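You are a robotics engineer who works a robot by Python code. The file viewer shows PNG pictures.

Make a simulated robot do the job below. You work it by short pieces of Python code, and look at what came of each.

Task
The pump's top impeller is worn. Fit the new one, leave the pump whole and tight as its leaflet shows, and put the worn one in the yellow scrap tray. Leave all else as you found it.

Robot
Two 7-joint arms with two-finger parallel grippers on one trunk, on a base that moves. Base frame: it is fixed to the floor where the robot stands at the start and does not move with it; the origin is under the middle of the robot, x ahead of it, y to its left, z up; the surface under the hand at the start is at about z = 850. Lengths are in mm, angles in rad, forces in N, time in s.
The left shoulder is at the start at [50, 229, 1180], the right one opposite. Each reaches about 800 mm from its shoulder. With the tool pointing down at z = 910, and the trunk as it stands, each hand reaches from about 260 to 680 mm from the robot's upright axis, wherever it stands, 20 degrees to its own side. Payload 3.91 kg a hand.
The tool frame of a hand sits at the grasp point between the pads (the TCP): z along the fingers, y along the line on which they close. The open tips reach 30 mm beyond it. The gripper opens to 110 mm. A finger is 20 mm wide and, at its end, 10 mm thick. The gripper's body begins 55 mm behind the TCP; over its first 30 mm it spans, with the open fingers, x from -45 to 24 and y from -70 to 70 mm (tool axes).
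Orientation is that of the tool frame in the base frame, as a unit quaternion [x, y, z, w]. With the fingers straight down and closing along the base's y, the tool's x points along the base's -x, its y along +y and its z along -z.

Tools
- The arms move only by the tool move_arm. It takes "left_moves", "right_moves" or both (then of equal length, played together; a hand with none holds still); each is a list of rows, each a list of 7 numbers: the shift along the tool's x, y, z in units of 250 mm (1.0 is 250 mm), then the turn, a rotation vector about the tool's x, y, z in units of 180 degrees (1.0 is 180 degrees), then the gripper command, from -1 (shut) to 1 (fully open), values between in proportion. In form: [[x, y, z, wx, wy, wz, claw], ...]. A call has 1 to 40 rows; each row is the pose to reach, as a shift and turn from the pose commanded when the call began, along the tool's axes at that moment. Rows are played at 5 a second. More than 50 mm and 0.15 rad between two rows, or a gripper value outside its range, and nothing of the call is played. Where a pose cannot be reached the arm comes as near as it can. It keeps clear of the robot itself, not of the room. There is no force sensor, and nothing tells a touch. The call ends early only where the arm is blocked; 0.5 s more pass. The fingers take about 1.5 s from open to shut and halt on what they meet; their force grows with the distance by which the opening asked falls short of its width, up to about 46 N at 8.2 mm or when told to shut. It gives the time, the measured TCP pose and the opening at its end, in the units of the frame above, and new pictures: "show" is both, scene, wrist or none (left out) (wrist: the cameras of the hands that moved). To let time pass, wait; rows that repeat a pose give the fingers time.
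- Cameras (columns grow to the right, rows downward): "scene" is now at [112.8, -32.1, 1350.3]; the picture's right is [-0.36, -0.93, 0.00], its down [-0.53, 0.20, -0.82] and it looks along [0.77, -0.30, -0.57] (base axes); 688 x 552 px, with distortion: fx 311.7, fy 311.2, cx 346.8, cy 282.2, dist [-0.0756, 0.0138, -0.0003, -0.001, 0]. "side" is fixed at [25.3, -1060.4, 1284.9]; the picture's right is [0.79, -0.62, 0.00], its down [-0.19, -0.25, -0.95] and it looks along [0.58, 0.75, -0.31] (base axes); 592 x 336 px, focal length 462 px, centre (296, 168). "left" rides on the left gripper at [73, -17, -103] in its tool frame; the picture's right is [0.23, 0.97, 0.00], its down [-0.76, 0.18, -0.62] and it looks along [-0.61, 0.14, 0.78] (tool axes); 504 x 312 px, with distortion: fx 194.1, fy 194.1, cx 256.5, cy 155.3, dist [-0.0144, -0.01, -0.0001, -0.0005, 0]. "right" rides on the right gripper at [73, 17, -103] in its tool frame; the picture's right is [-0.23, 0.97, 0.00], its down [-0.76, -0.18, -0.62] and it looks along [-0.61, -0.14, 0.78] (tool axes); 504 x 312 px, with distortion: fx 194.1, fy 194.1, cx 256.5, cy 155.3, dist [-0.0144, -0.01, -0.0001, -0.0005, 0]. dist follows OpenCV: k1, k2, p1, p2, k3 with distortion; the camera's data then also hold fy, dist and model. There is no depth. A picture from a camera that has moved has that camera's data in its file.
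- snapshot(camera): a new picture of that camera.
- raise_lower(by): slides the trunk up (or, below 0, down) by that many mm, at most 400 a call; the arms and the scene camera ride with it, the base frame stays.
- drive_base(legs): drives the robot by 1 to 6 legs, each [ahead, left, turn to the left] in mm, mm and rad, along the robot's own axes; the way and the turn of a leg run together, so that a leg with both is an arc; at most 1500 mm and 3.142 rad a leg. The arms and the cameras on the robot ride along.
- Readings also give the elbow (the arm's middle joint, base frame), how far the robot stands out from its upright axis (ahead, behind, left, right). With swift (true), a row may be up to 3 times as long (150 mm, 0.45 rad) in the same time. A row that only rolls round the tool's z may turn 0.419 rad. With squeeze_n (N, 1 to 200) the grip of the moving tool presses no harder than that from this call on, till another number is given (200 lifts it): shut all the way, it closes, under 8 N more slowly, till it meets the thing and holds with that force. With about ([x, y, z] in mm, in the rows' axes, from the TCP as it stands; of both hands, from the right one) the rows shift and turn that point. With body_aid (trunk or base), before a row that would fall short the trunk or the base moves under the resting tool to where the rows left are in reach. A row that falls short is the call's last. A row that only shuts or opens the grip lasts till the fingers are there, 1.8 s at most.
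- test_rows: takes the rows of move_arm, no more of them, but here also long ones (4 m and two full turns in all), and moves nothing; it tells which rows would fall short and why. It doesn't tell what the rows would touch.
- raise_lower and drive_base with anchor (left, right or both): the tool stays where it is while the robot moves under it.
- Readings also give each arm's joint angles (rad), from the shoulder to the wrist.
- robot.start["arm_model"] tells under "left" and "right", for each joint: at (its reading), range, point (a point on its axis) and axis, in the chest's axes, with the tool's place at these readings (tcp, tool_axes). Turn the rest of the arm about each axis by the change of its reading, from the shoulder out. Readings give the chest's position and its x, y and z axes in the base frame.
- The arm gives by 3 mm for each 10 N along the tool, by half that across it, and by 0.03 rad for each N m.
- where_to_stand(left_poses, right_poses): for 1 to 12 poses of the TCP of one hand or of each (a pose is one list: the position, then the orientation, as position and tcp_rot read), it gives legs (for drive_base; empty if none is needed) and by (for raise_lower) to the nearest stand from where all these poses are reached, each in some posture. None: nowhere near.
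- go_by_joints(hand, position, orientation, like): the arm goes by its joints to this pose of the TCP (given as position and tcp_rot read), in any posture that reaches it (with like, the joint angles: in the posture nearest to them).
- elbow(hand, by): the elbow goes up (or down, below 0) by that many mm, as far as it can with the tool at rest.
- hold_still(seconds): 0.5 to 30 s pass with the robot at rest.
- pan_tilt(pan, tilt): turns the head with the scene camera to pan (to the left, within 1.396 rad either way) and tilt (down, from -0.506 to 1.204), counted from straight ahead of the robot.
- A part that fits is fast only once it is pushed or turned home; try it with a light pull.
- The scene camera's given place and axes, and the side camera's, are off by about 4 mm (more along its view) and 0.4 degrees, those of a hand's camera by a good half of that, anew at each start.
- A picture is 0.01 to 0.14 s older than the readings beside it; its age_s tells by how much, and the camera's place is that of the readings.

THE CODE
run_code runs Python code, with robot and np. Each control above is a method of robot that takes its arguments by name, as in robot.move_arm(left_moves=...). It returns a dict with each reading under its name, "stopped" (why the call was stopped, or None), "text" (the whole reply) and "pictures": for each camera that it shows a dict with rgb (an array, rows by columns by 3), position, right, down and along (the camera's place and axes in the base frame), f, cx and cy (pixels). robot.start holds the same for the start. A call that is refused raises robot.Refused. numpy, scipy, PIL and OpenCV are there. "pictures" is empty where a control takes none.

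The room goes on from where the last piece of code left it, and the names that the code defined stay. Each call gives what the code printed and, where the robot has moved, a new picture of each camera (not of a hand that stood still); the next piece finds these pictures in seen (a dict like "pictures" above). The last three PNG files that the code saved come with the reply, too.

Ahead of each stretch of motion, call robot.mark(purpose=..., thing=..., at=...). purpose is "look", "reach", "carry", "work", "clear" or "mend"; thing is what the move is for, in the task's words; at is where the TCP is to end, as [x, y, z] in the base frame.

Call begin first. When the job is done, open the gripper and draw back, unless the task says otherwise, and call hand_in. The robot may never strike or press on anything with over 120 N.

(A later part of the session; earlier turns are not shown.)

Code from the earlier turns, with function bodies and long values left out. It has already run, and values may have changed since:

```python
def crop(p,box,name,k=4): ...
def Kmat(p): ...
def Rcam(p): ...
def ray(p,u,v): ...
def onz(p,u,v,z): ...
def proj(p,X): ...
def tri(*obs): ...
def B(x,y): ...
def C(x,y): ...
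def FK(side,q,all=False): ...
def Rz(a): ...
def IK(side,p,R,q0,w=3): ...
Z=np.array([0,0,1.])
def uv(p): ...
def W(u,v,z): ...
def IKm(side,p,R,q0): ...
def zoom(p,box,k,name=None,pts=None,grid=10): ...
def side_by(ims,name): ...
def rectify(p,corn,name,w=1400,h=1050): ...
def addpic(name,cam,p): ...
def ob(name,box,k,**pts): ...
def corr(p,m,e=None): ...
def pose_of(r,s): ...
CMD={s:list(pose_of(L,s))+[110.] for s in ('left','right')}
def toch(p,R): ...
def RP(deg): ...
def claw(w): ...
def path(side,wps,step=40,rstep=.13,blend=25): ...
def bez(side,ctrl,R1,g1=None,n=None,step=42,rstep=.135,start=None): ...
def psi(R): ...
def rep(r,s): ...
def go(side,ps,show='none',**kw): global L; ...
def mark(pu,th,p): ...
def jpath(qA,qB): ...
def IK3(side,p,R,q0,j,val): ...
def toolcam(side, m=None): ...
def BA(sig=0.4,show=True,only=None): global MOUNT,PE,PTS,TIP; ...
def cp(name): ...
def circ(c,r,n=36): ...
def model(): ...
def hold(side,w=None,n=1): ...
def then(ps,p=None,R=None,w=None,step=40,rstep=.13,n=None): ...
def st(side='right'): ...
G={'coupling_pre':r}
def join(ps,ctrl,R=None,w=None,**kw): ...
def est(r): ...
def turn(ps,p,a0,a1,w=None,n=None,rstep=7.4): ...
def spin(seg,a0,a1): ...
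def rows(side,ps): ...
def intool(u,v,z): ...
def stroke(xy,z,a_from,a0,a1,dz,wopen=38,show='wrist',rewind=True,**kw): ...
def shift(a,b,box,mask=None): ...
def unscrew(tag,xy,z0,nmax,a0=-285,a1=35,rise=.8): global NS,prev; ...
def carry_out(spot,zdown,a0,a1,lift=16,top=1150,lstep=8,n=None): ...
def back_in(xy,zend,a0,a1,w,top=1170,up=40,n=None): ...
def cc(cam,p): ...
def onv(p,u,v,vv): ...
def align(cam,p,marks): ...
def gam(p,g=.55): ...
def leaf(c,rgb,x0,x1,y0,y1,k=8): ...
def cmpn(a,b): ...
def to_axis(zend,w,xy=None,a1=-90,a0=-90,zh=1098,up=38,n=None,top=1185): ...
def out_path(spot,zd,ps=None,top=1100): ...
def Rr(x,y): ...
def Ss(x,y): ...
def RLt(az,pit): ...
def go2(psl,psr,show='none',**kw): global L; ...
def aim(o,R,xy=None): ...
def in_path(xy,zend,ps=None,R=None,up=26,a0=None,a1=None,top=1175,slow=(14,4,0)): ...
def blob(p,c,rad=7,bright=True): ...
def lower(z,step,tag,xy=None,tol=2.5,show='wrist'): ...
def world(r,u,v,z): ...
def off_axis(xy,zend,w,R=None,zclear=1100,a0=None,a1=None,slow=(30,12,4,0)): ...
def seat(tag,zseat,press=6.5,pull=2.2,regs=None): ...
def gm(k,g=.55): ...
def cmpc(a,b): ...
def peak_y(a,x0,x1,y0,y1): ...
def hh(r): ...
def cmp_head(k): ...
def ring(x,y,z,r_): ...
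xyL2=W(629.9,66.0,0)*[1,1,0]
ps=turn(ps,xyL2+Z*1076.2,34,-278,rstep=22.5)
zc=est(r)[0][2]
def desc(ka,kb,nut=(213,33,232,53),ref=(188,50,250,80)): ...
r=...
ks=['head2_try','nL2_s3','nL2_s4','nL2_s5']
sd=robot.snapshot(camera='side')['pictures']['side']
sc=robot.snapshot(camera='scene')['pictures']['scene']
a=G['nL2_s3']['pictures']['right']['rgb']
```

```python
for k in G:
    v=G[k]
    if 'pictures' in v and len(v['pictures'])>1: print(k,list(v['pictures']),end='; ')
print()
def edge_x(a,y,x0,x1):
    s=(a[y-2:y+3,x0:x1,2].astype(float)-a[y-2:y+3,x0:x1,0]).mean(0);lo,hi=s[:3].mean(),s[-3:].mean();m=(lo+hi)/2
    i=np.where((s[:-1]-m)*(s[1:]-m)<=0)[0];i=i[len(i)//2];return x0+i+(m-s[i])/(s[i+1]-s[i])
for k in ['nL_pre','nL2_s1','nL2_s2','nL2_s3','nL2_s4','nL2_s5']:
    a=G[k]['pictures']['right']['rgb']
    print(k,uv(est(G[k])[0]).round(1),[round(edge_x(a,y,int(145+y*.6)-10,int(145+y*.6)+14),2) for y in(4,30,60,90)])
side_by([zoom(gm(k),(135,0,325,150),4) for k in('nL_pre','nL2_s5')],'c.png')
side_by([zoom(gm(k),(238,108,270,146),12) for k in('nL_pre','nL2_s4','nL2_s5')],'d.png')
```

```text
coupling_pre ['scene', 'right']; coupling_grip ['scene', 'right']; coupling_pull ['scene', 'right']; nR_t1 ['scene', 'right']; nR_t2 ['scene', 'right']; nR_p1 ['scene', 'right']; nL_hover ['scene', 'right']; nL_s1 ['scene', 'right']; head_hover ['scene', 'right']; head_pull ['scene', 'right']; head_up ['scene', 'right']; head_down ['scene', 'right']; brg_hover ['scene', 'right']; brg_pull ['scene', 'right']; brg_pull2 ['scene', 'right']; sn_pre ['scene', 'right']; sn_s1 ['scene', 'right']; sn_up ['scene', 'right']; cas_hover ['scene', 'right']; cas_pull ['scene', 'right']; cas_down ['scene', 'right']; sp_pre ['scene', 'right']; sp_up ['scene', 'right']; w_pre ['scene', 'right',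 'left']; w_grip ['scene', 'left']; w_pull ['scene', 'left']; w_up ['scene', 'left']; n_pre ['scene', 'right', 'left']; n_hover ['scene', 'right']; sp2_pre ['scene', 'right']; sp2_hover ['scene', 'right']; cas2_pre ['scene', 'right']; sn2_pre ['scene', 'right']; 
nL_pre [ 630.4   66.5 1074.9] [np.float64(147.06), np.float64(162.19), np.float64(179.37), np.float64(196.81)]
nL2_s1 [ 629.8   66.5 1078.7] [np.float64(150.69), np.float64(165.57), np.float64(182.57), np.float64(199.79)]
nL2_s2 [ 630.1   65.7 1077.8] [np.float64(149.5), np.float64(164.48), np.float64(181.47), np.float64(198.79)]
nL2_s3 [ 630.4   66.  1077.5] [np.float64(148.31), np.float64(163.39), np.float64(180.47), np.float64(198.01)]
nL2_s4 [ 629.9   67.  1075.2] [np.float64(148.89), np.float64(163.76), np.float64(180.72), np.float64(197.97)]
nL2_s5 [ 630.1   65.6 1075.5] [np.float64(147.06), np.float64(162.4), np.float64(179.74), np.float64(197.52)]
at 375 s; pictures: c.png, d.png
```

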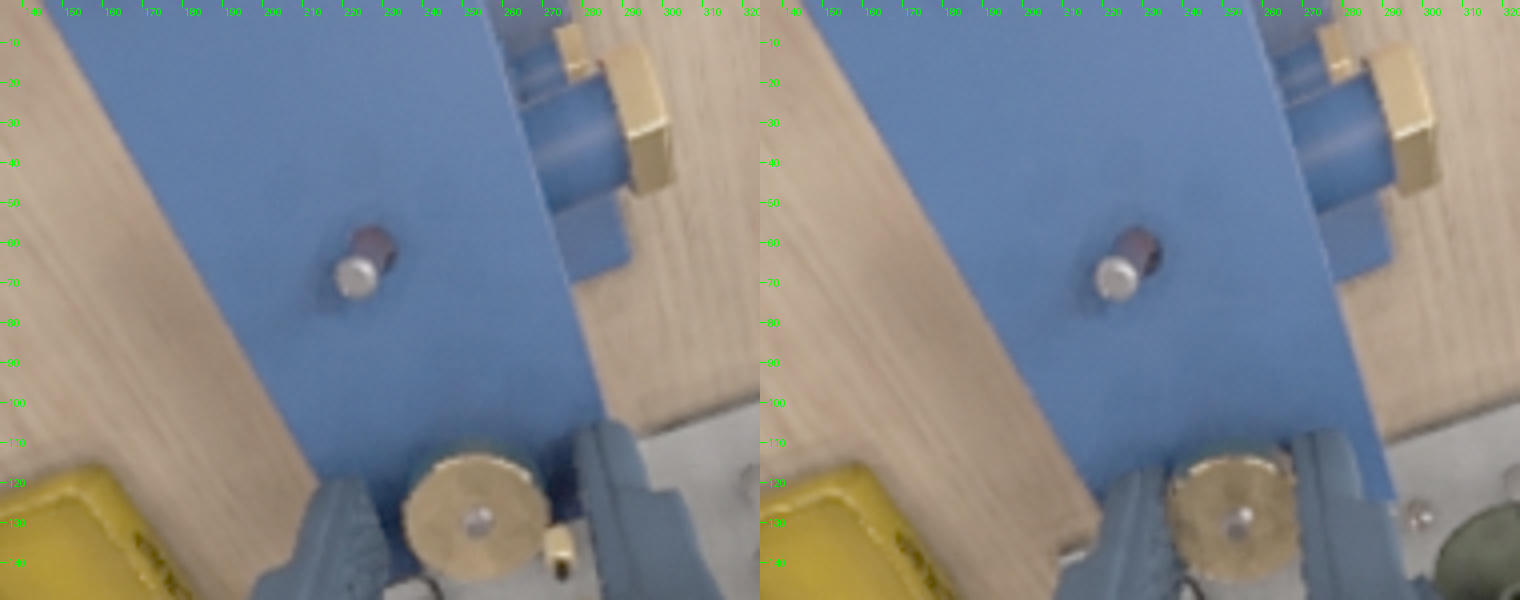

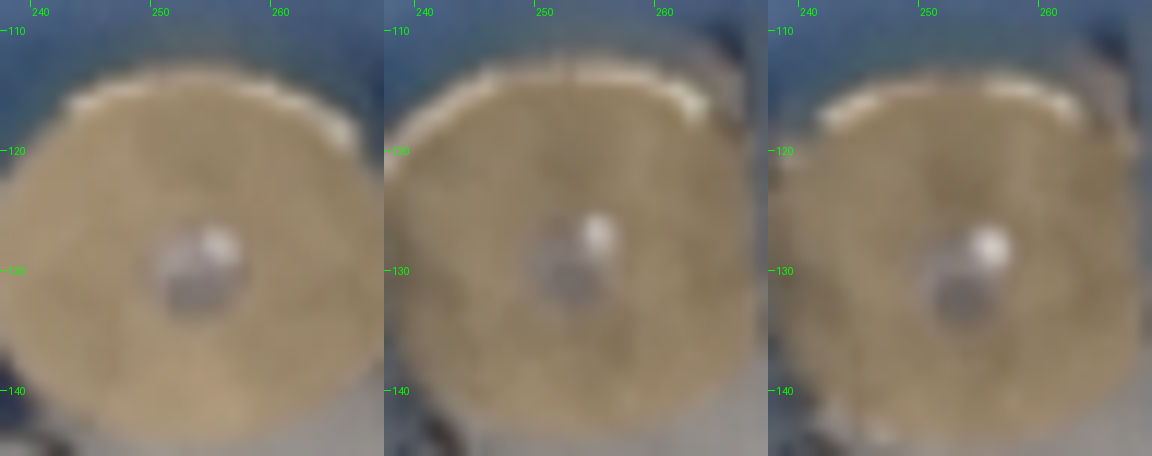

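```python
pics={k:G[k]['pictures']['scene'] for k in ['coupling_pre','nR_t1','nR_p1','nL_hover','nL_s1','head_hover']};pics['now']=sc
for k,p_ in pics.items(): print(k,p_['position'].round(1),p_['along'].round(3))
side_by([zoom(pics[k],(220,285,320,360),5) for k in('nL_hover','head_hover','now')],'c.png')
a=pics['head_hover']['rgb']
for k,p_ in pics.items():
    b=p_['rgb'];s={nm:shift(a,b,box) for nm,box in dict(base=(240,385,330,428),stack=(255,350,295,390),rightend=(296,292,314,324),leftend=(225,328,245,345),port=(265,333,285,351)).items()}
    print(k,{n:(v-s['stack']).round(2) for n,v in s.items() if n!='stack'},s['stack'].round(2))
def edge2(a,y,x0,x1):
    s=a[y-2:y+3,x0:x1].astype(float).mean(2).mean(0);i=s[1:-1].argmax()+1;return x0+i+.5*(s[i-1]-s[i+1])/(s[i-1]-2*s[i]+s[i+1])
for k in ['nL_pre','nL2_s3','nL2_s4','nL2_s5']:
    a_=G[k]['pictures']['right']['rgb'];zc=est(G[k])[0][2]
    w=[edge2(a_,y,int(256.5+y*.3)-5,int(256.5+y*.3)+4)-edge_x(a_,y,int(145+y*.6)-10,int(145+y*.6)+14) for y in(4,20,35,50,60)]
    print(k,round(zc,1),np.round(w,2))
```

```text
coupling_pre [ 241.9  -61.1 1349.9] [ 0.59 -0.57 -0.57]
nR_t1 [ 241.7  -61.2 1350.1] [ 0.59 -0.57 -0.57]
nR_p1 [ 242.3  -61.4 1347.4] [ 0.59 -0.57 -0.57]
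nL_hover [ 241.5  -61.  1351.9] [ 0.59 -0.57 -0.56]
nL_s1 [ 241.9  -61.1 1350.9] [ 0.59 -0.57 -0.57]
head_hover [ 241.6  -61.  1352.5] [ 0.59 -0.57 -0.56]
now [ 241.9  -61.7 1349.7] [ 0.59 -0.57 -0.57]
coupling_pre {'base': array([0.13, 0.37]), 'rightend': array([1.78, 3.05]), 'leftend': array([-0.77,  0.19]), 'port': array([-0.07, -0.34])} [-0.23 -1.19]
nR_t1 {'base': array([0.14, 0.34]), 'rightend': array([ 0.31, -0.07]), 'leftend': array([-0.22,  0.07]), 'port': array([-0.08, -0.35])} [-0.31 -1.07]
nR_p1 {'base': array([0.05, 0.4 ]), 'rightend': array([ 0.38, -0.44]), 'leftend': array([-0.62, -0.07]), 'port': array([-0.41, -0.65])} [-0.38 -1.93]
nL_hover {'base': array([0.08, 0.11]), 'rightend': array([-0.13, -0.25]), 'leftend': array([-0.75,  0.31]), 'port': array([-0.35, -0.29])} [ 0.05 -0.31]
nL_s1 {'base': array([-0.13,  0.24]), 'rightend': array([-0.15, -0.19]), 'leftend': array([-0.07, -0.26]), 'port': array([-0.28, -0.38])} [ 0.07 -0.74]
head_hover {'base': array([0., 0.]), 'rightend': array([-0., -0.]), 'leftend': array([ 0., -0.]), 'port': array([-0., -0.])} [0. 0.]
now {'base': array([0.21, 0.45]), 'rightend': array([-0.09, -0.8 ]), 'leftend': array([-0.53,  1.27]), 'port': array([-0.05, -0.17])} [-0.46 -1.27]
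nL_pre 1074.9 [108.38 104.2   99.58  95.69  92.97]
nL2_s3 1077.5 [107.36 103.26  98.9   94.95  92.48]
nL2_s4 1075.2 [107.83 103.76  99.39  95.42  92.95]
nL2_s5 1075.5 [109.86 105.29 101.26  96.75  94.05]
at 375 s; pictures: c.png
```

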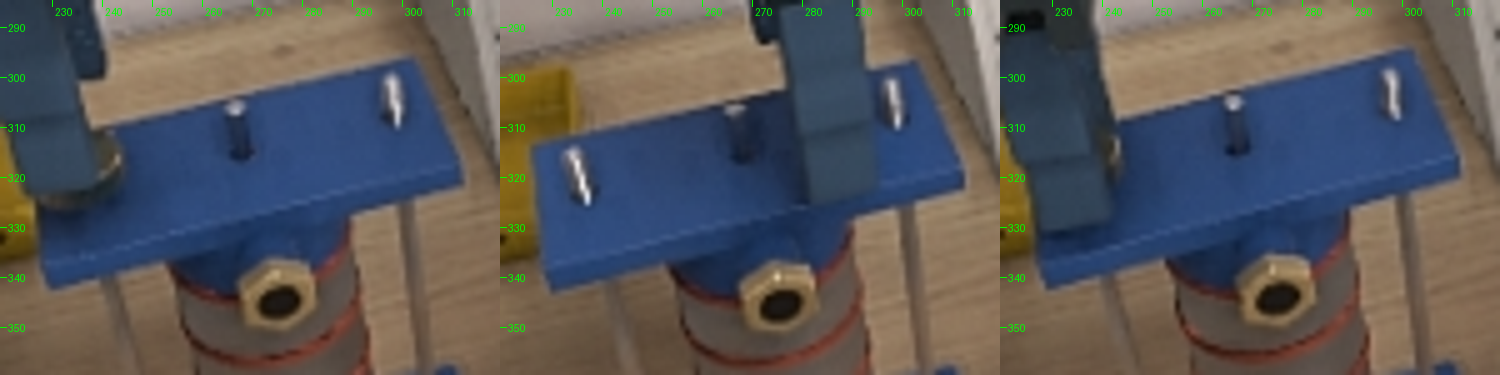

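```python
mark('mend','left thumb nut',xyL2+Z*1075.8)
ps=turn(st(),xyL2+Z*1075.4,-278,-270,n=1);ps=turn(ps,xyL2+Z*1075.8,-270,-90,rstep=20)
r=go('right',ps[1:],show='wrist');G['nL2_back']=r;print(uv(est(r)[0]))
G['nL2_back_left']=robot.snapshot(camera='left')['pictures']['left']
def tilt(k,refk='nL2_s3'):
    a=G[refk+'_left']['rgb'];b=G[k+'_left']['rgb']
    s={nm:shift(a,b,box) for nm,box in dict(casing=(203,92,222,108),port=(262,60,282,86),headL=(186,50,200,66),headF=(236,66,256,80),farF=(258,44,274,58)).items()}
    print(k,{n:(v-s['casing']).round(2) for n,v in s.items() if n!='casing'},s['casing'].round(2))
for k in['nL2_s4','nL2_s5','nL2_back']: tilt(k)
side_by([zoom(gam(G[k+'_left']),(185,20,285,100),5) for k in ['nL2_s4','nL2_s5','nL2_back']],'d.png')
```

```text
right t 378.4 uvz [ 629.6    67.25 1074.7 ] cmd [ 629.9   66.  1075.8] err [-0.3   1.25 -1.1 ] rot err mrad [5.55 1.11 3.54] w 24.1 q [1.784, 0.182, -1.609, 1.314, -1.368, 1.62, -0.442] stopped None
[ 629.99   67.05 1075.52]
nL2_s4 {'port': array([-0.01,  0.01]), 'headL': array([0.09, 0.09]), 'headF': array([ 0.03, -0.09]), 'farF': array([0.02, 0.05])} [-0.12 -0.06]
nL2_s5 {'port': array([0.33, 0.15]), 'headL': array([0.14, 1.28]), 'headF': array([-0.06,  1.8 ]), 'farF': array([ 0.33, -1.22])} [-0.19 -0.2 ]
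nL2_back {'port': array([0.05, 0.19]), 'headL': array([ 0.15, -0.  ]), 'headF': array([-0.05, -0.17]), 'farF': array([-0.01,  0.24])} [ 0.23 -0.11]
at 378 s; pictures: scene, right, left, side, d.png
```

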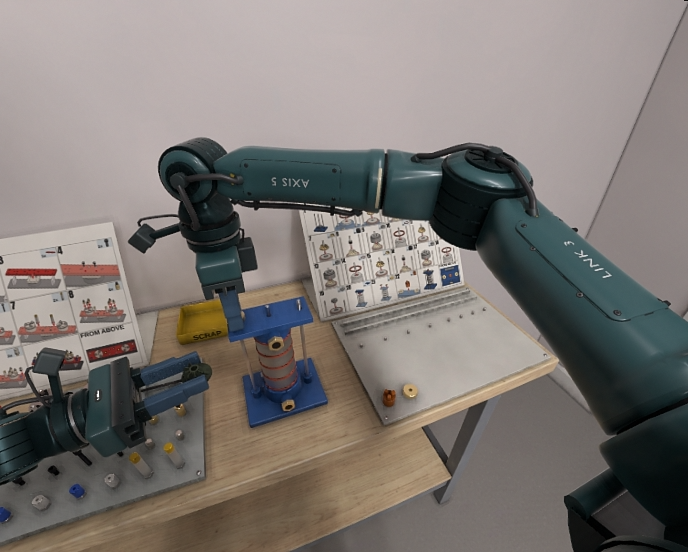

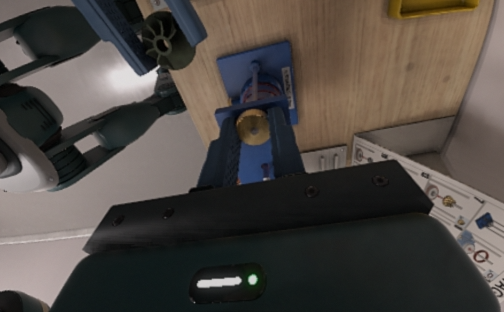

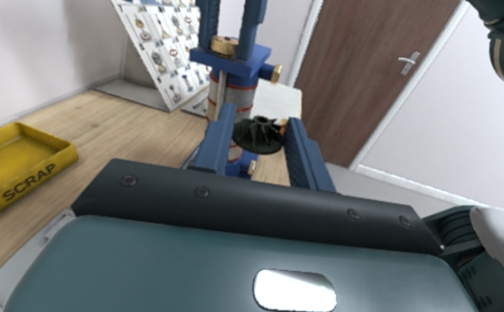

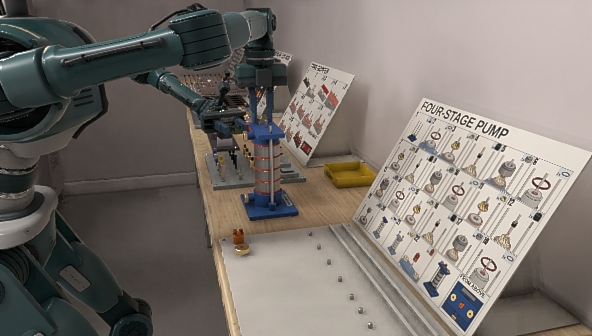

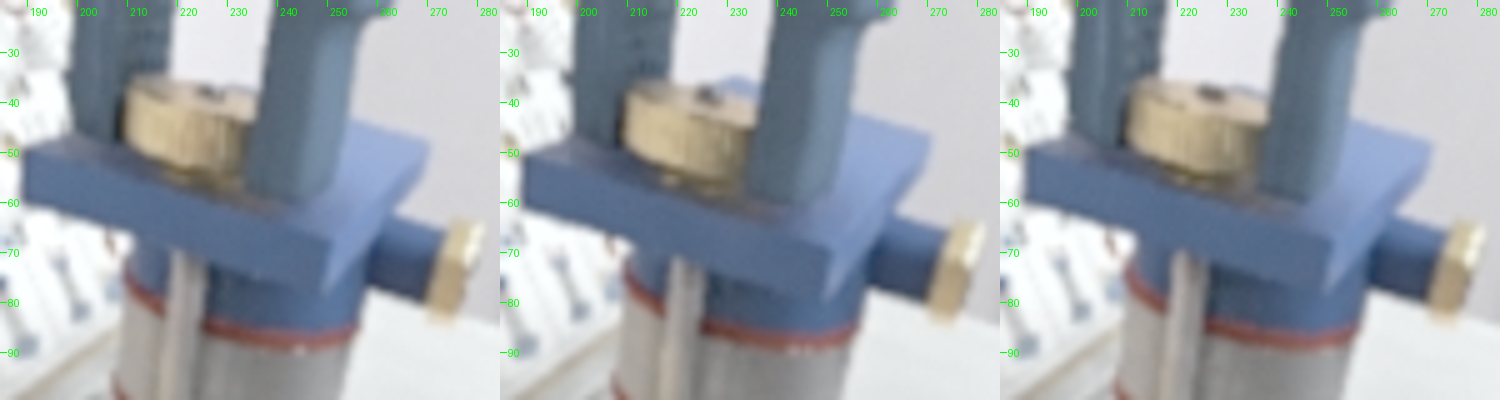

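```python
mark('clear','left thumb nut',xyL2+Z*1097)
ps=then(st(),w=40);ps=then(ps,xyL2+Z*1097,n=1)
go('right',ps[1:])
xyN=W(534.9,-197.7,0)*[1,1,0]
ps=off_axis(xyN,890.6,40,R=RP(-90),zclear=1097,slow=(32,12,4,0))
print(np.array([uv(x[0]) for x in ps]).round(0))
mark('reach','right thumb nut',xyN+Z*890.6)
r=go('right',ps,show='wrist');G['nR2_pre']=r
print(uv(est(r)[0]),r['left_grip_width'])
side_by([zoom(gm(k),(225,100,285,155),8,pts=np.r_[ring(0,0,20,13.3),ring(0,0,20,3)]) for k in('nR_down','nR2_pre')],'c.png')
```

```text
right t 380.3 uvz [ 628.98   64.07 1095.9 ] cmd [ 629.9   66.  1097. ] err [-0.92 -1.93 -1.1 ] rot err mrad [ 4.44 -0.55  3.54] w 40.0 q [1.815, 0.18, -1.588, 1.299, -1.346, 1.658, -0.45] stopped None
[[ 618.   34. 1114.]
 [ 605.   -3. 1117.]
 [ 591.  -41. 1114.]
 [ 578.  -78. 1105.]
 [ 566. -112. 1089.]
 [ 555. -143. 1067.]
 [ 546. -168. 1037.]
 [ 539. -186. 1001.]
 [ 536. -195.  963.]
 [ 535. -198.  923.]
 [ 535. -198.  903.]
 [ 535. -198.  895.]
 [ 535. -198.  891.]]
right t 383.2 uvz [ 534.43 -197.45  891.  ] cmd [ 534.9 -197.7  890.6] err [-0.47  0.25  0.4 ] rot err mrad [5.55 1.11 3.54] w 40.0 q [1.501, 1.056, -1.822, 1.984, -1.731, 1.297, -0.623] stopped None
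[ 534.61 -197.33  890.57] 38.5
at 383 s; pictures: scene, right, left, side, c.png
```

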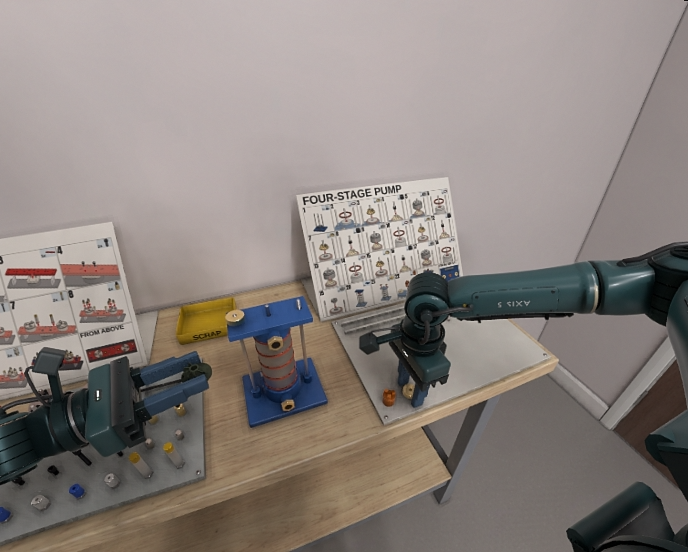

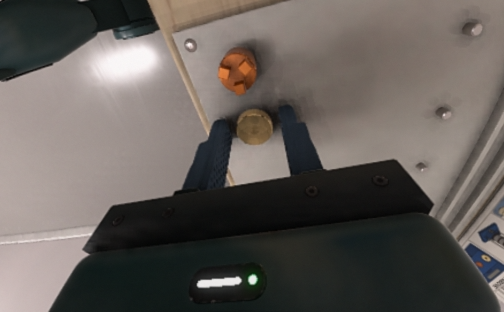

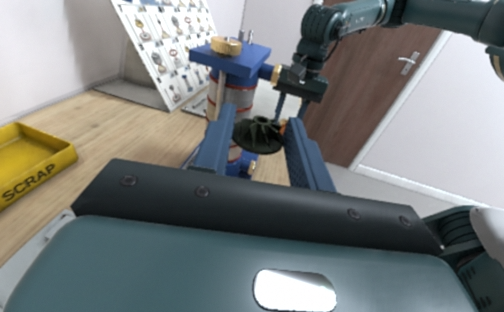

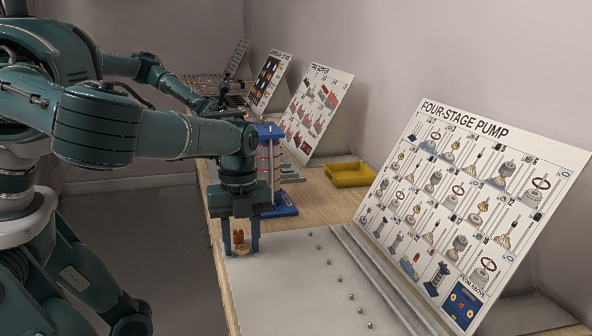

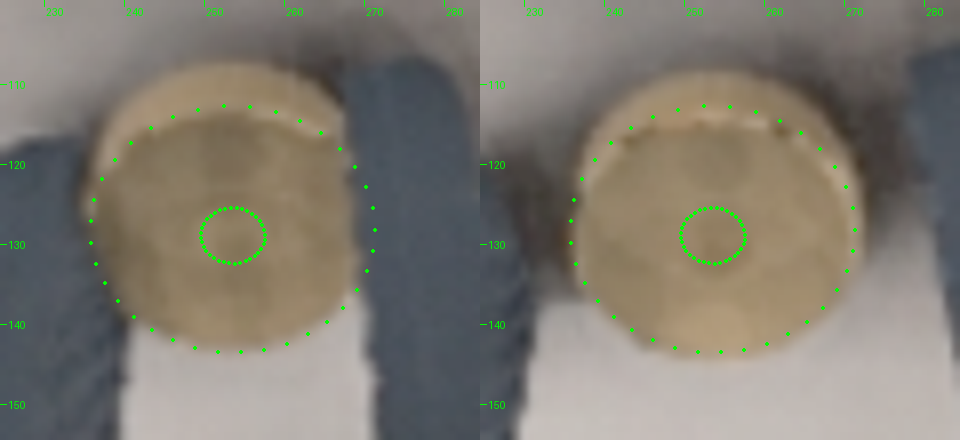

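```python
mark('reach','right thumb nut',CMD['right'][0])
r=go('right',hold('right',0),show='wrist');G['nR2_grip']=r
xyR2=W(629.6,-29.3,0)*[1,1,0]
ps=in_path(xyR2,1094,a0=-90,a1=35,up=36,slow=(12,3,0))
print(np.array([uv(x[0]) for x in ps]).round(0));t=robot.test_rows(right_moves=rows('right',ps))['text'];print(t[:200])
assert 'every row' in t and 23<r['right_grip_width']<27
mark('carry','right thumb nut',xyR2+Z*1094)
r=go('right',ps,show='wrist');G['nR2_hover']=r
pe,Re=est(r);print(uv(pe),'nut bottom',uv(pe+Re@[0,0,33]),r['left_grip_width'])
lp=robot.snapshot(camera='left')['pictures']['left']
pic=r['pictures']['right'];c0=cc('right',pic)
pp=proj(c0,[PTS['nL'],PTS['sh']]);print(pp)
side_by([zoom(gm('nR2_hover'),(215,70,295,155),6,pts=np.r_[ring(0,0,20,3),proj(c0,[PTS['nR'],PTS['nR']-15*Z])])]+[zoom(gam(pic),(int(u)-14,int(v)-14,int(u)+15,int(v)+15),16,pts=[(u,v)],grid=5) for u,v in pp],'c.png')
zoom(gam(lp),(210,0,290,70),8,'d.png')
```

```text
right t 384.0 uvz [ 534.47 -197.54  891.  ] cmd [ 534.9 -197.7  890.6] err [-0.43  0.16  0.4 ] rot err mrad [5.55 1.11 3.54] w 24.0 q [1.501, 1.056, -1.822, 1.984, -1.731, 1.297, -0.623] stopped None
[[ 535. -198.  903.]
 [ 535. -198.  915.]
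 [ 535. -198.  927.]
 [ 535. -197.  948.]
 [ 536. -195.  970.]
 [ 538. -192.  991.]
 [ 540. -188. 1013.]
 [ 544. -182. 1033.]
 [ 548. -174. 1053.]
 [ 554. -164. 1072.]
 [ 560. -153. 1089.]
 [ 568. -139. 1104.]
 [ 576. -124. 1118.]
 [ 586. -108. 1128.]
 [ 596.  -90. 1135.]
 [ 606.  -71. 1139.]
 [ 617.  -52. 1136.]
 [ 626.  -36. 1126.]
 [ 630.  -29. 1106.]
 [ 630.  -29. 1097.]
 [ 630.  -29. 1094.]]
every row is in reach
right t 388.5 uvz [ 629.48  -29.11 1093.3 ] cmd [ 629.6  -29.3 1094. ] err [-0.12  0.19 -0.7 ] rot err mrad [-3.68  2.54 -3.39] w 24.0 q [1.765, 0.445, -1.525, 1.485, -1.407, 1.717, -2.697] stopped None
[ 629.65  -29.48 1093.37] nut bottom [ 629.53  -29.63 1060.37] 38.5
[[349.39 153.45]
 [306.   140.16]]
at 389 s; pictures: scene, right, left, side, c.png, d.png
```

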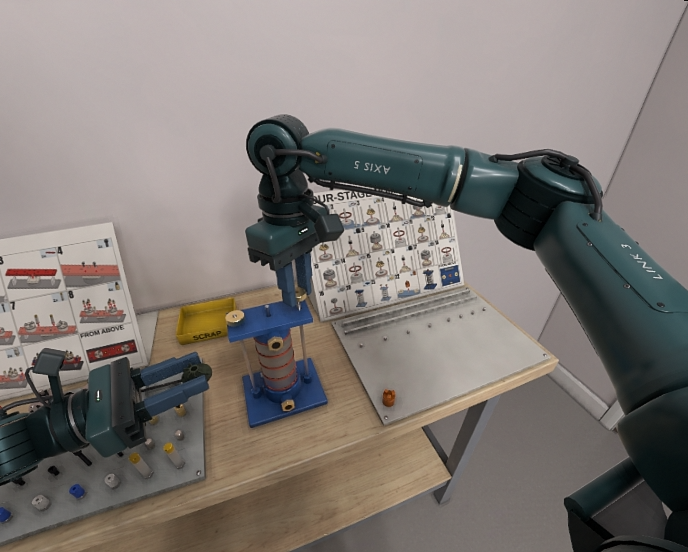

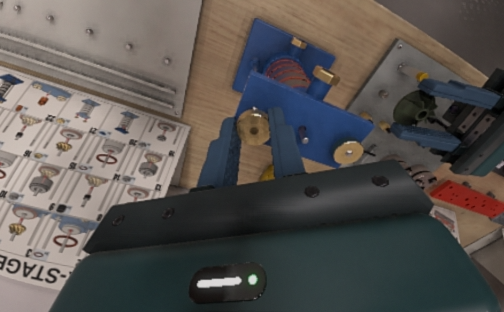

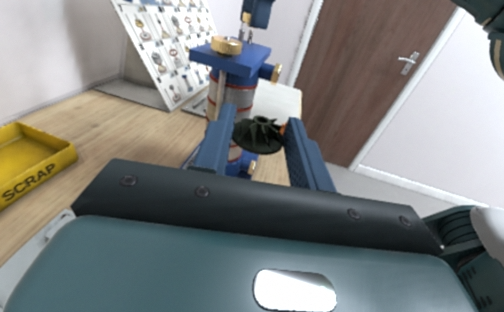

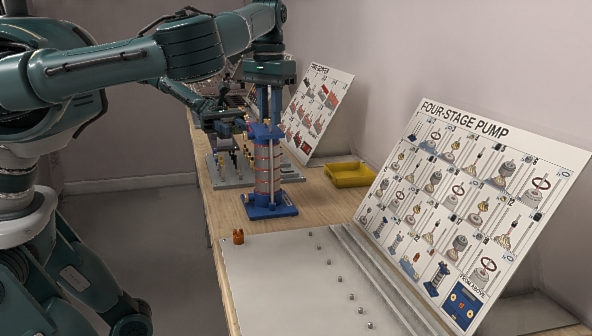

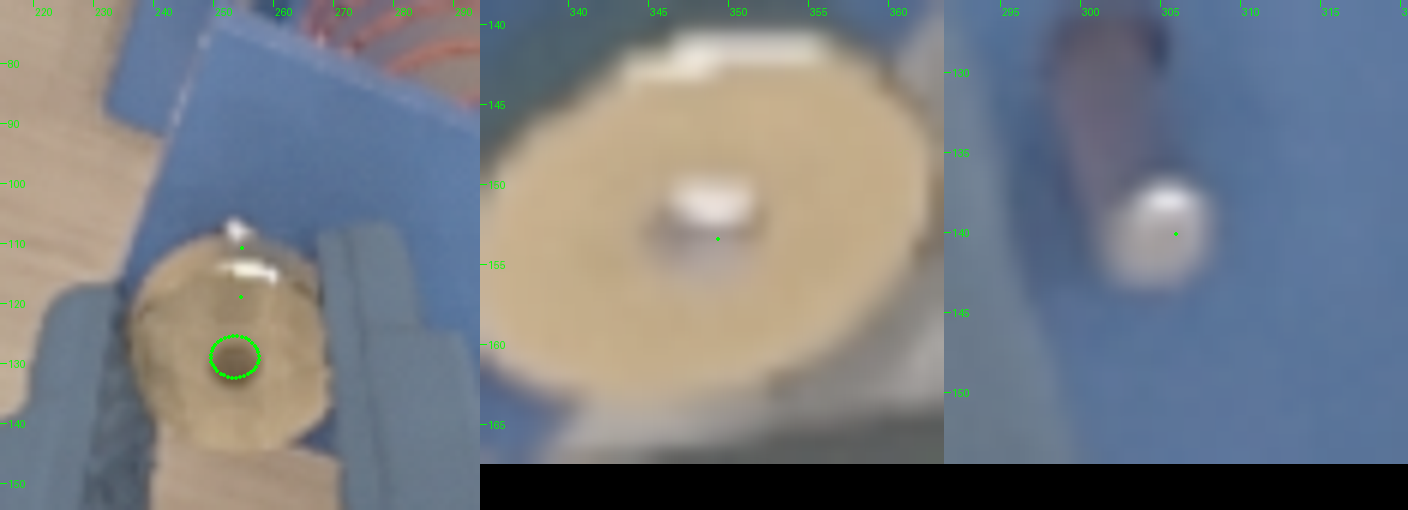

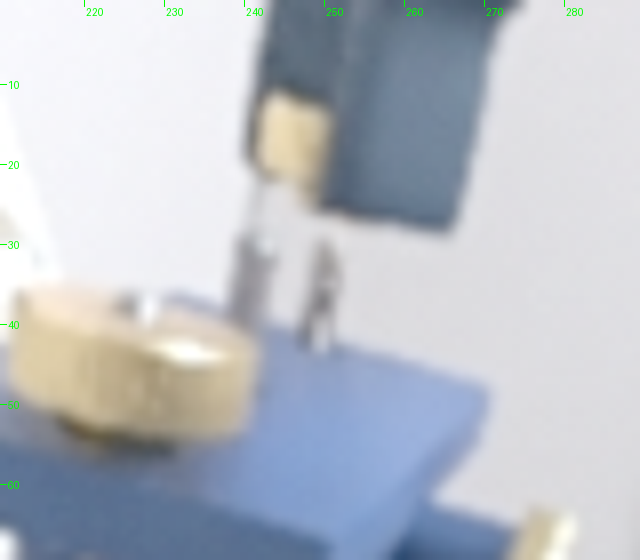

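```python
ca=align('right',pic,{'sh':(304.9,140.6),'nL':(348.5,154.0)})
q=proj(ca,[PTS['nR']]);o=intool(*q[0],pe[2]-1056.5);on=intool(253.4,129.7,19.8)
d=Re@((o-on)*[1,1,0]);print(q,o,on,'move by',uv(d)-uv(0*d))
assert np.linalg.norm(d)<2
xyR2=xyR2+d*[1,1,0]*.7
mark('carry','right thumb nut',xyR2+Z*1082.5)
ps=then(st(),xyR2+Z*1091.5,n=1);ps=then(ps,xyR2+Z*1082.5,step=3)
r=go('right',ps[1:],show='wrist');G['nR2_in1']=r
print(uv(est(r)[0]),r['left_grip_width'])
lp=robot.snapshot(camera='left')['pictures']['left']
side_by([zoom(gm('nR2_in1'),(215,70,295,155),7,pts=np.r_[ring(0,0,20,3)]),zoom(gam(lp),(210,0,290,70),8)],'c.png')
```

```text
[[253.67 119.45]] [-1.01 -0.34 36.87] [-0.41 -0.26 19.8 ] move by [ 0.54  0.28 -0.  ]
right t 389.8 uvz [ 629.71  -28.91 1082.2 ] cmd [ 629.98  -29.11 1082.5 ] err [-0.26  0.2  -0.3 ] rot err mrad [-4.65  4.3  -5.38] w 24.0 q [1.747, 0.445, -1.532, 1.489, -1.419, 1.702, -2.697] stopped None
[ 629.81  -28.93 1082.59] 38.5
at 390 s; pictures: scene, right, left, side, c.png
```

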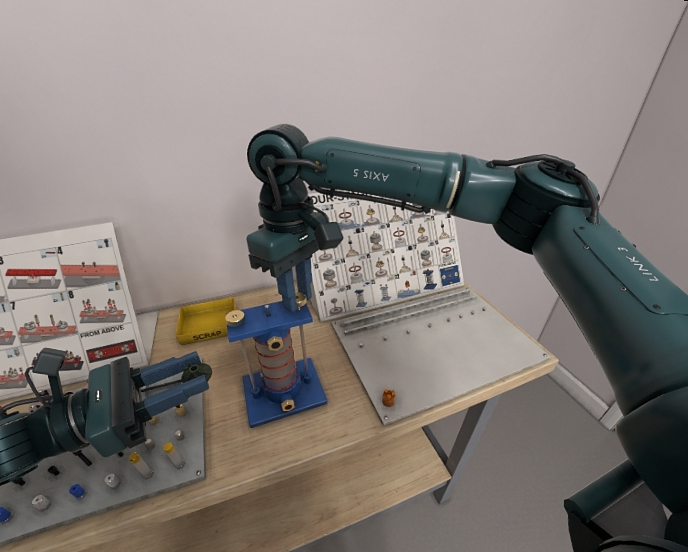

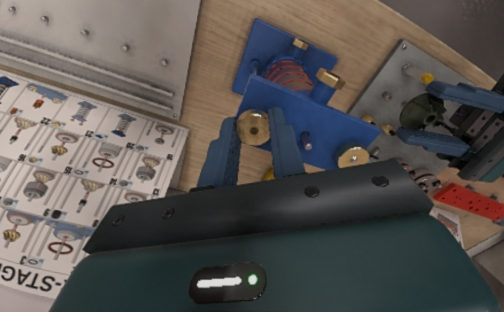

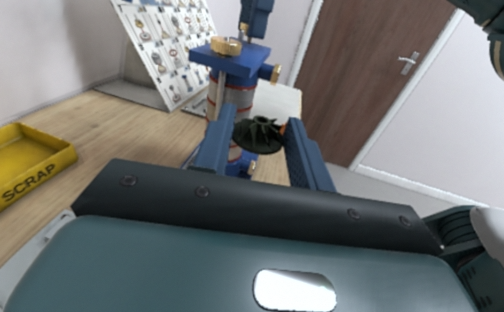

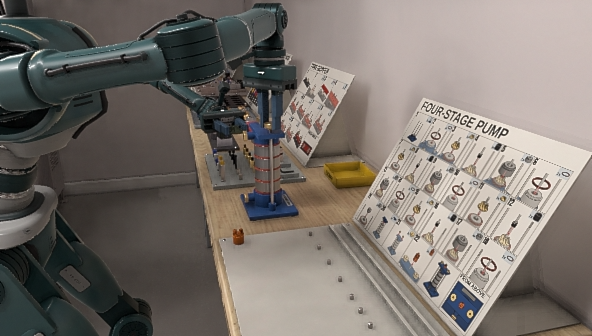

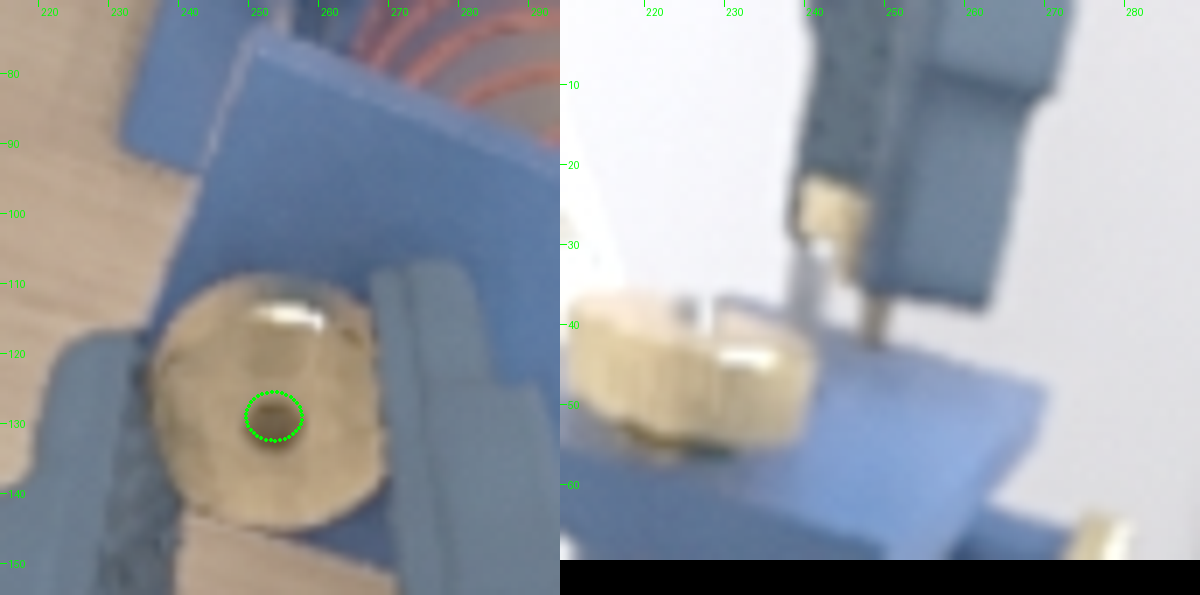

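```python
xyR2=W(629.7,-29.4,0)*[1,1,0]
mark('work','right thumb nut',xyR2+Z*1075.6)
ps=then(st(),xyR2+Z*1077,step=2.8)
ps=turn(ps,xyR2+Z*1077,35,27,n=1);ps=turn(ps,xyR2+Z*1076.2,27,-285,rstep=22.5)
r=go('right',ps[1:],show='wrist');G['nR2_s1']=r;print(uv(est(r)[0]),r['left_grip_width'])
G['nR2_s1_left']=robot.snapshot(camera='left')['pictures']['left']
assert est(r)[0][2]<1080.5
for i,z,dz in [(2,1078.2,-1.3),(3,1077.3,-.9),(4,1076.5,-.9)]:
    r=stroke(xyR2,z,-285,35,-285,dz,wopen=39);k='nR2_s%d'%i;G[k]=r
    G[k+'_left']=robot.snapshot(camera='left')['pictures']['left'];tilt(k,'nR2_s1')
side_by([zoom(gam(G[k+'_left']),(225,15,275,60),7) for k in('nR2_s1','nR2_s2','nR2_s3','nR2_s4')],'d.png')
side_by([zoom(gm(k),(232,105,276,150),7) for k in('nR2_s1','nR2_s2','nR2_s3','nR2_s4','nR_pre')],'c.png')
```

```text
right t 393.6 uvz [ 630.21  -29.57 1077.8 ] cmd [ 629.7  -29.4 1076.2] err [ 0.51 -0.17  1.6 ] rot err mrad [ 0.    0.   -0.12] w 24.0 q [2.011, 0.412, -1.93, 1.501, -1.157, 1.44, 2.819] stopped None
[ 629.82  -29.05 1077.53] 38.5
right t 401.6 uvz [ 630.37  -29.18 1077.6 ] cmd [ 629.7  -29.4 1076.9] err [0.67 0.22 0.7 ] rot err mrad [ 3.01 -2.63 -7.27] w 24.0 q [2.014, 0.414, -1.925, 1.503, -1.155, 1.443, 2.826] stopped None
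est [ 630.21  -29.55 1077.2 ]
nR2_s2 {'port': array([0.14, 0.14]), 'headL': array([0.03, 0.03]), 'headF': array([0.24, 0.1 ]), 'farF': array([0.09, 0.23])} [ 0.08 -0.  ]
right t 409.5 uvz [ 629.67  -29.58 1076.  ] cmd [ 629.7  -29.4 1076.4] err [-0.03 -0.18 -0.4 ] rot err mrad [ 1.51 -1.32 -2.8 ] w 24.0 q [2.002, 0.415, -1.916, 1.501, -1.164, 1.449, 2.824] stopped None
est [ 629.93  -29.3  1076.09]
nR2_s3 {'port': array([-0.09, -0.11]), 'headL': array([-0.07, -0.04]), 'headF': array([-0.04,  0.01]), 'farF': array([-0.01, -0.11])} [0.13 0.24]
right t 417.1 uvz [ 629.52  -29.75 1075.5 ] cmd [ 629.7  -29.4 1075.6] err [-0.18 -0.35 -0.1 ] rot err mrad [-4.14 -1.69 -2.8 ] w 24.0 q [1.979, 0.419, -1.885, 1.499, -1.19, 1.47, 2.833] stopped None
est [ 629.43  -29.49 1076.29]
nR2_s4 {'port': array([0.07, 0.1 ]), 'headL': array([0.09, 0.18]), 'headF': array([-0.02,  0.23]), 'farF': array([0.28, 0.23])} [-0.35  0.25]
at 417 s; pictures: scene, right, side, d.png, c.png
```

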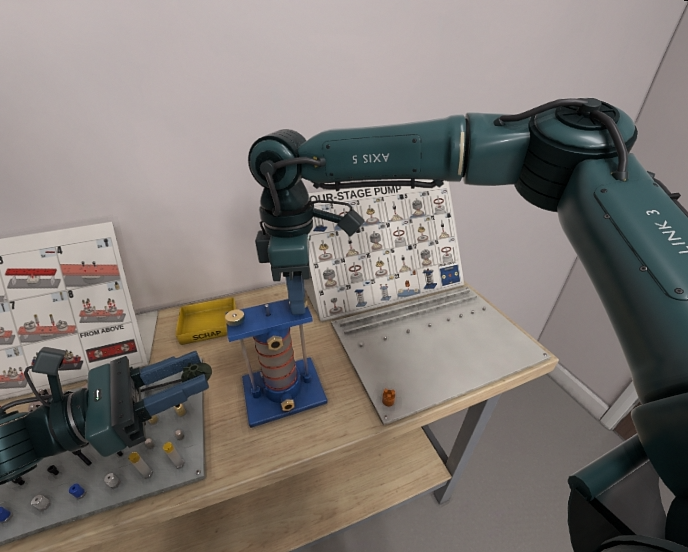

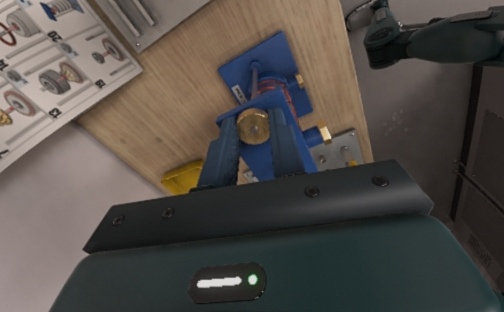

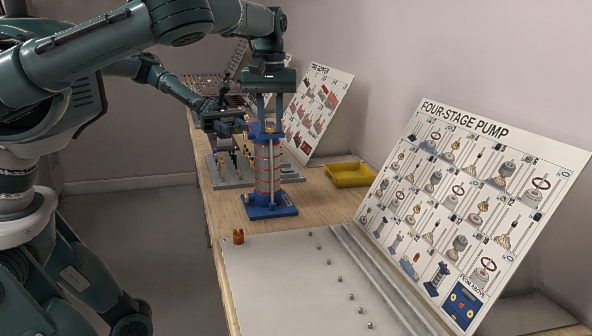

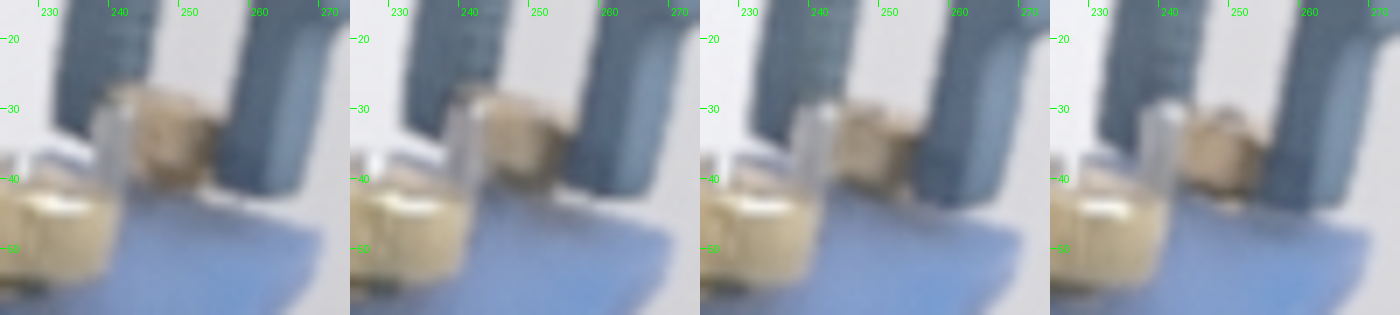

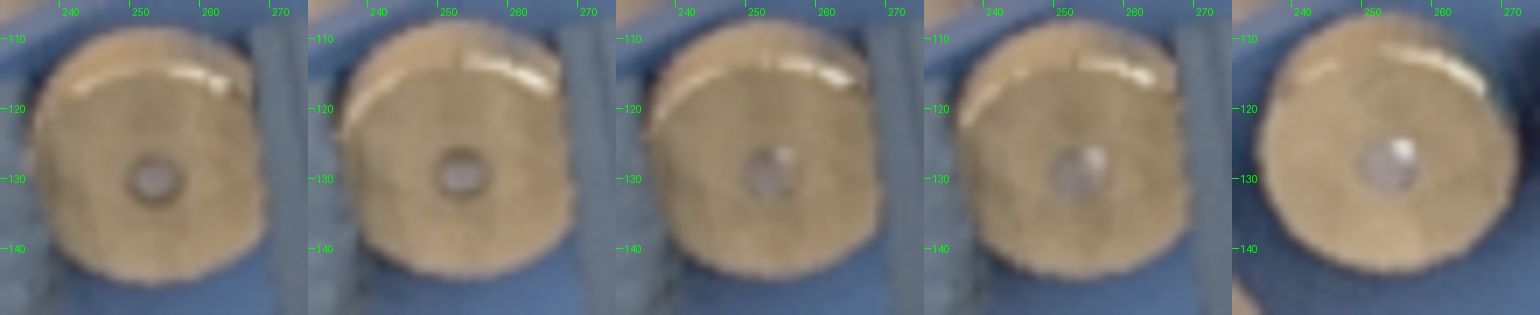

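```python
mark('work','right thumb nut',xyR2+Z*1075.2)
r=stroke(xyR2,1075.8,-285,35,-285,-.6,wopen=39);k='nR2_s5';G[k]=r
G[k+'_left']=robot.snapshot(camera='left')['pictures']['left'];tilt(k,'nR2_s1');tilt(k,'nR2_s3')
print(r['left_grip_width'])
side_by([zoom(gam(G[k+'_left']),(185,20,285,100),7) for k in('nR2_s4','nR2_s5')],'d.png')
side_by([zoom(gm(k),(232,105,276,150),10) for k in('nR2_s4','nR2_s5','nR_pre')],'c.png')
```

```text
right t 425.0 uvz [ 629.57  -30.38 1074.2 ] cmd [ 629.7  -29.4 1075.2] err [-0.13 -0.98 -1.  ] rot err mrad [ 0.19 -2.82  6.14] w 24.0 q [1.979, 0.422, -1.89, 1.506, -1.19, 1.461, 2.824] stopped None
est [ 629.76  -29.85 1074.72]
nR2_s5 {'port': array([-0.16, -0.06]), 'headL': array([-0.01, -0.16]), 'headF': array([-0.05, -0.34]), 'farF': array([-0.12,  0.56])} [0.12 0.16]
nR2_s5 {'port': array([-0.05, -0.05]), 'headL': array([ 0.14, -0.25]), 'headF': array([-0.01, -0.4 ]), 'farF': array([0.06, 0.66])} [-0.04 -0.  ]
38.5
at 425 s; pictures: scene, left, side, d.png, c.png
```

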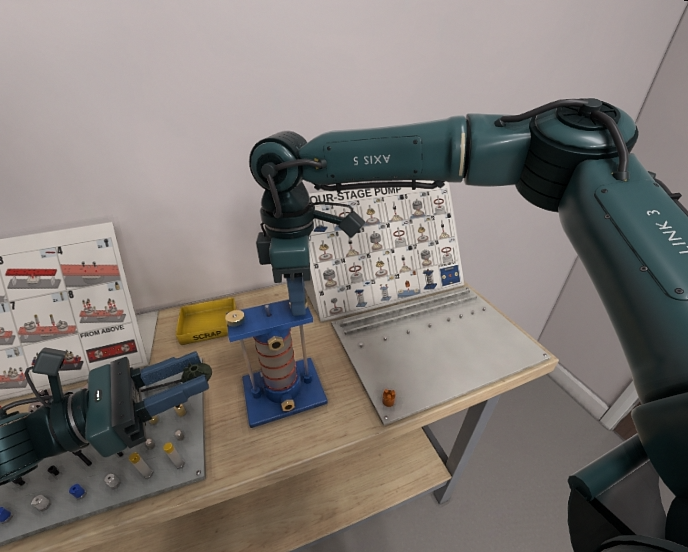

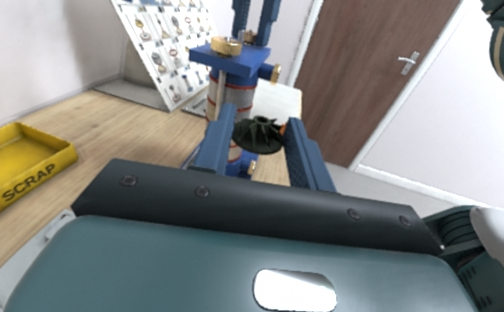

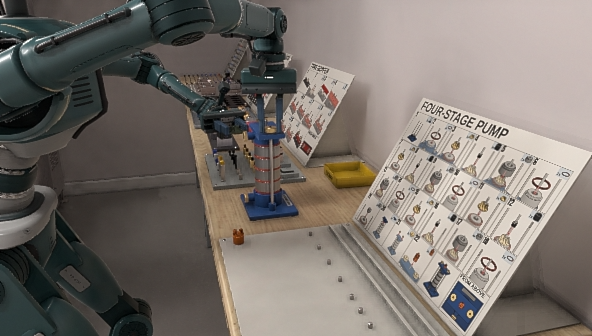

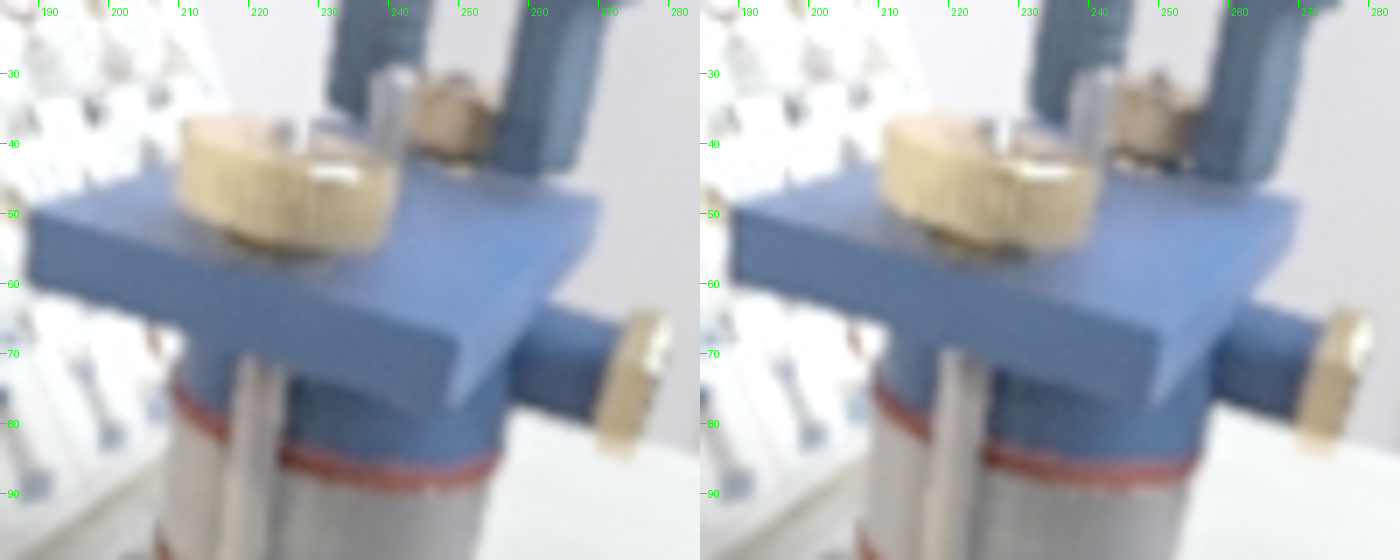

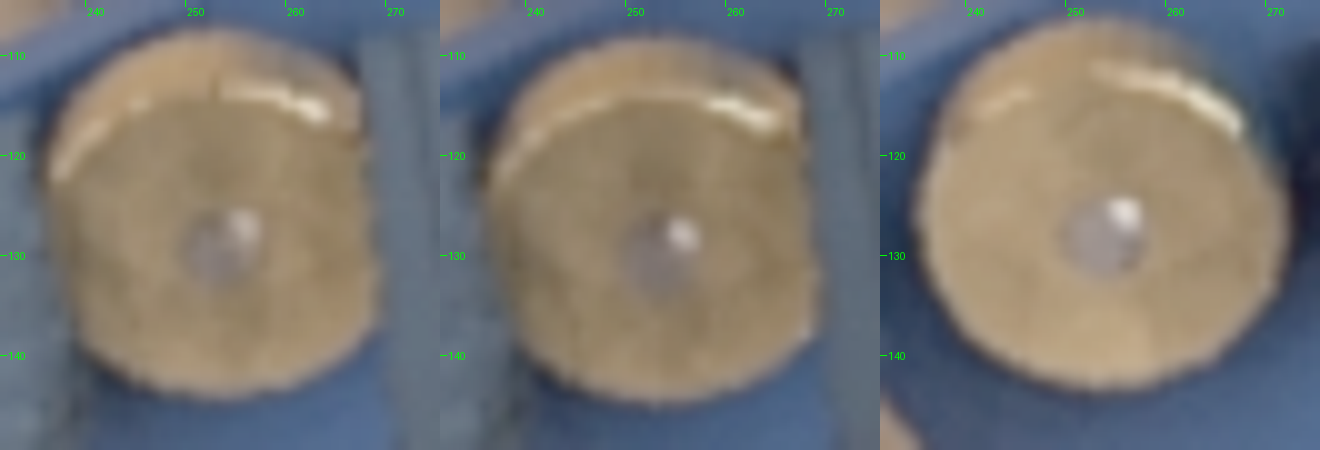

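```python
def hop(xy0,xy1,z,a0,a1,w=40,ztop=1098):
    ps=then(st(),w=w);z0=ps[-1][0][2];n=max(12,int(np.ceil(abs(a1-a0)/8.45)))
    pts=[xy0+Z*z0,xy0+Z*(ztop-4)]+[x[0] for x in bez('right',[xy0+Z*(ztop+8),xy1+Z*(ztop+8),xy1+Z*(ztop-4)],None,n=30,start=[xy0+Z*(ztop-4),ps[-1][1],w])]+[xy1+Z*z]
    pts=np.array(pts);s=np.r_[0,np.cumsum(np.linalg.norm(np.diff(pts,axis=0),axis=1))]
    t=np.arange(1,n+1)/n;t=.5*t+.5*(3*t**2-2*t**3)
    seg=[[np.array([np.interp(s[-1]*tt,s,pts[:,k]) for k in range(3)]),None,w] for tt in t]
    return (ps+spin(seg,a0,a1))[1:]
ps=hop(xyR2,xyL2,1075.3,-285,-25)
print(len(ps),np.array([uv(x[0]) for x in ps]).round(0)[::2]);t=robot.test_rows(right_moves=rows('right',ps))['text'];print(t[:200]);assert 'every row' in t
mark('reach','left thumb nut',xyL2+Z*1075.3)
r=go('right',ps,show='wrist');G['nL3_pre']=r;print(uv(est(r)[0]))
zoom(gm('nL3_pre'),(220,95,290,160),7,'c.png',pts=np.r_[ring(0,0,20.5,13.3),ring(0,0,20.5,3)])
```

```text
32 [[ 630.  -29. 1075.]
 [ 630.  -29. 1080.]
 [ 630.  -29. 1087.]
 [ 630.  -29. 1095.]
 [ 630.  -21. 1099.]
 [ 630.  -11. 1101.]
 [ 630.   -1. 1102.]
 [ 630.   10. 1103.]
 [ 630.   21. 1103.]
 [ 630.   32. 1103.]
 [ 630.   43. 1102.]
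 [ 630.   53. 1100.]
 [ 630.   62. 1098.]
 [ 630.   66. 1091.]
 [ 630.   66. 1084.]
 [ 630.   66. 1078.]]
every row is in reach
right t 432.0 uvz [ 630.24   66.76 1076.1 ] cmd [ 629.9   66.  1075.3] err [0.34 0.76 0.8 ] rot err mrad [-1.92  4.04  1.59] w 40.2 q [1.728, 0.176, -1.527, 1.311, -1.436, 1.682, -1.564] stopped None
[ 629.96   66.41 1075.56]
at 432 s; pictures: scene, right, side, c.png
```

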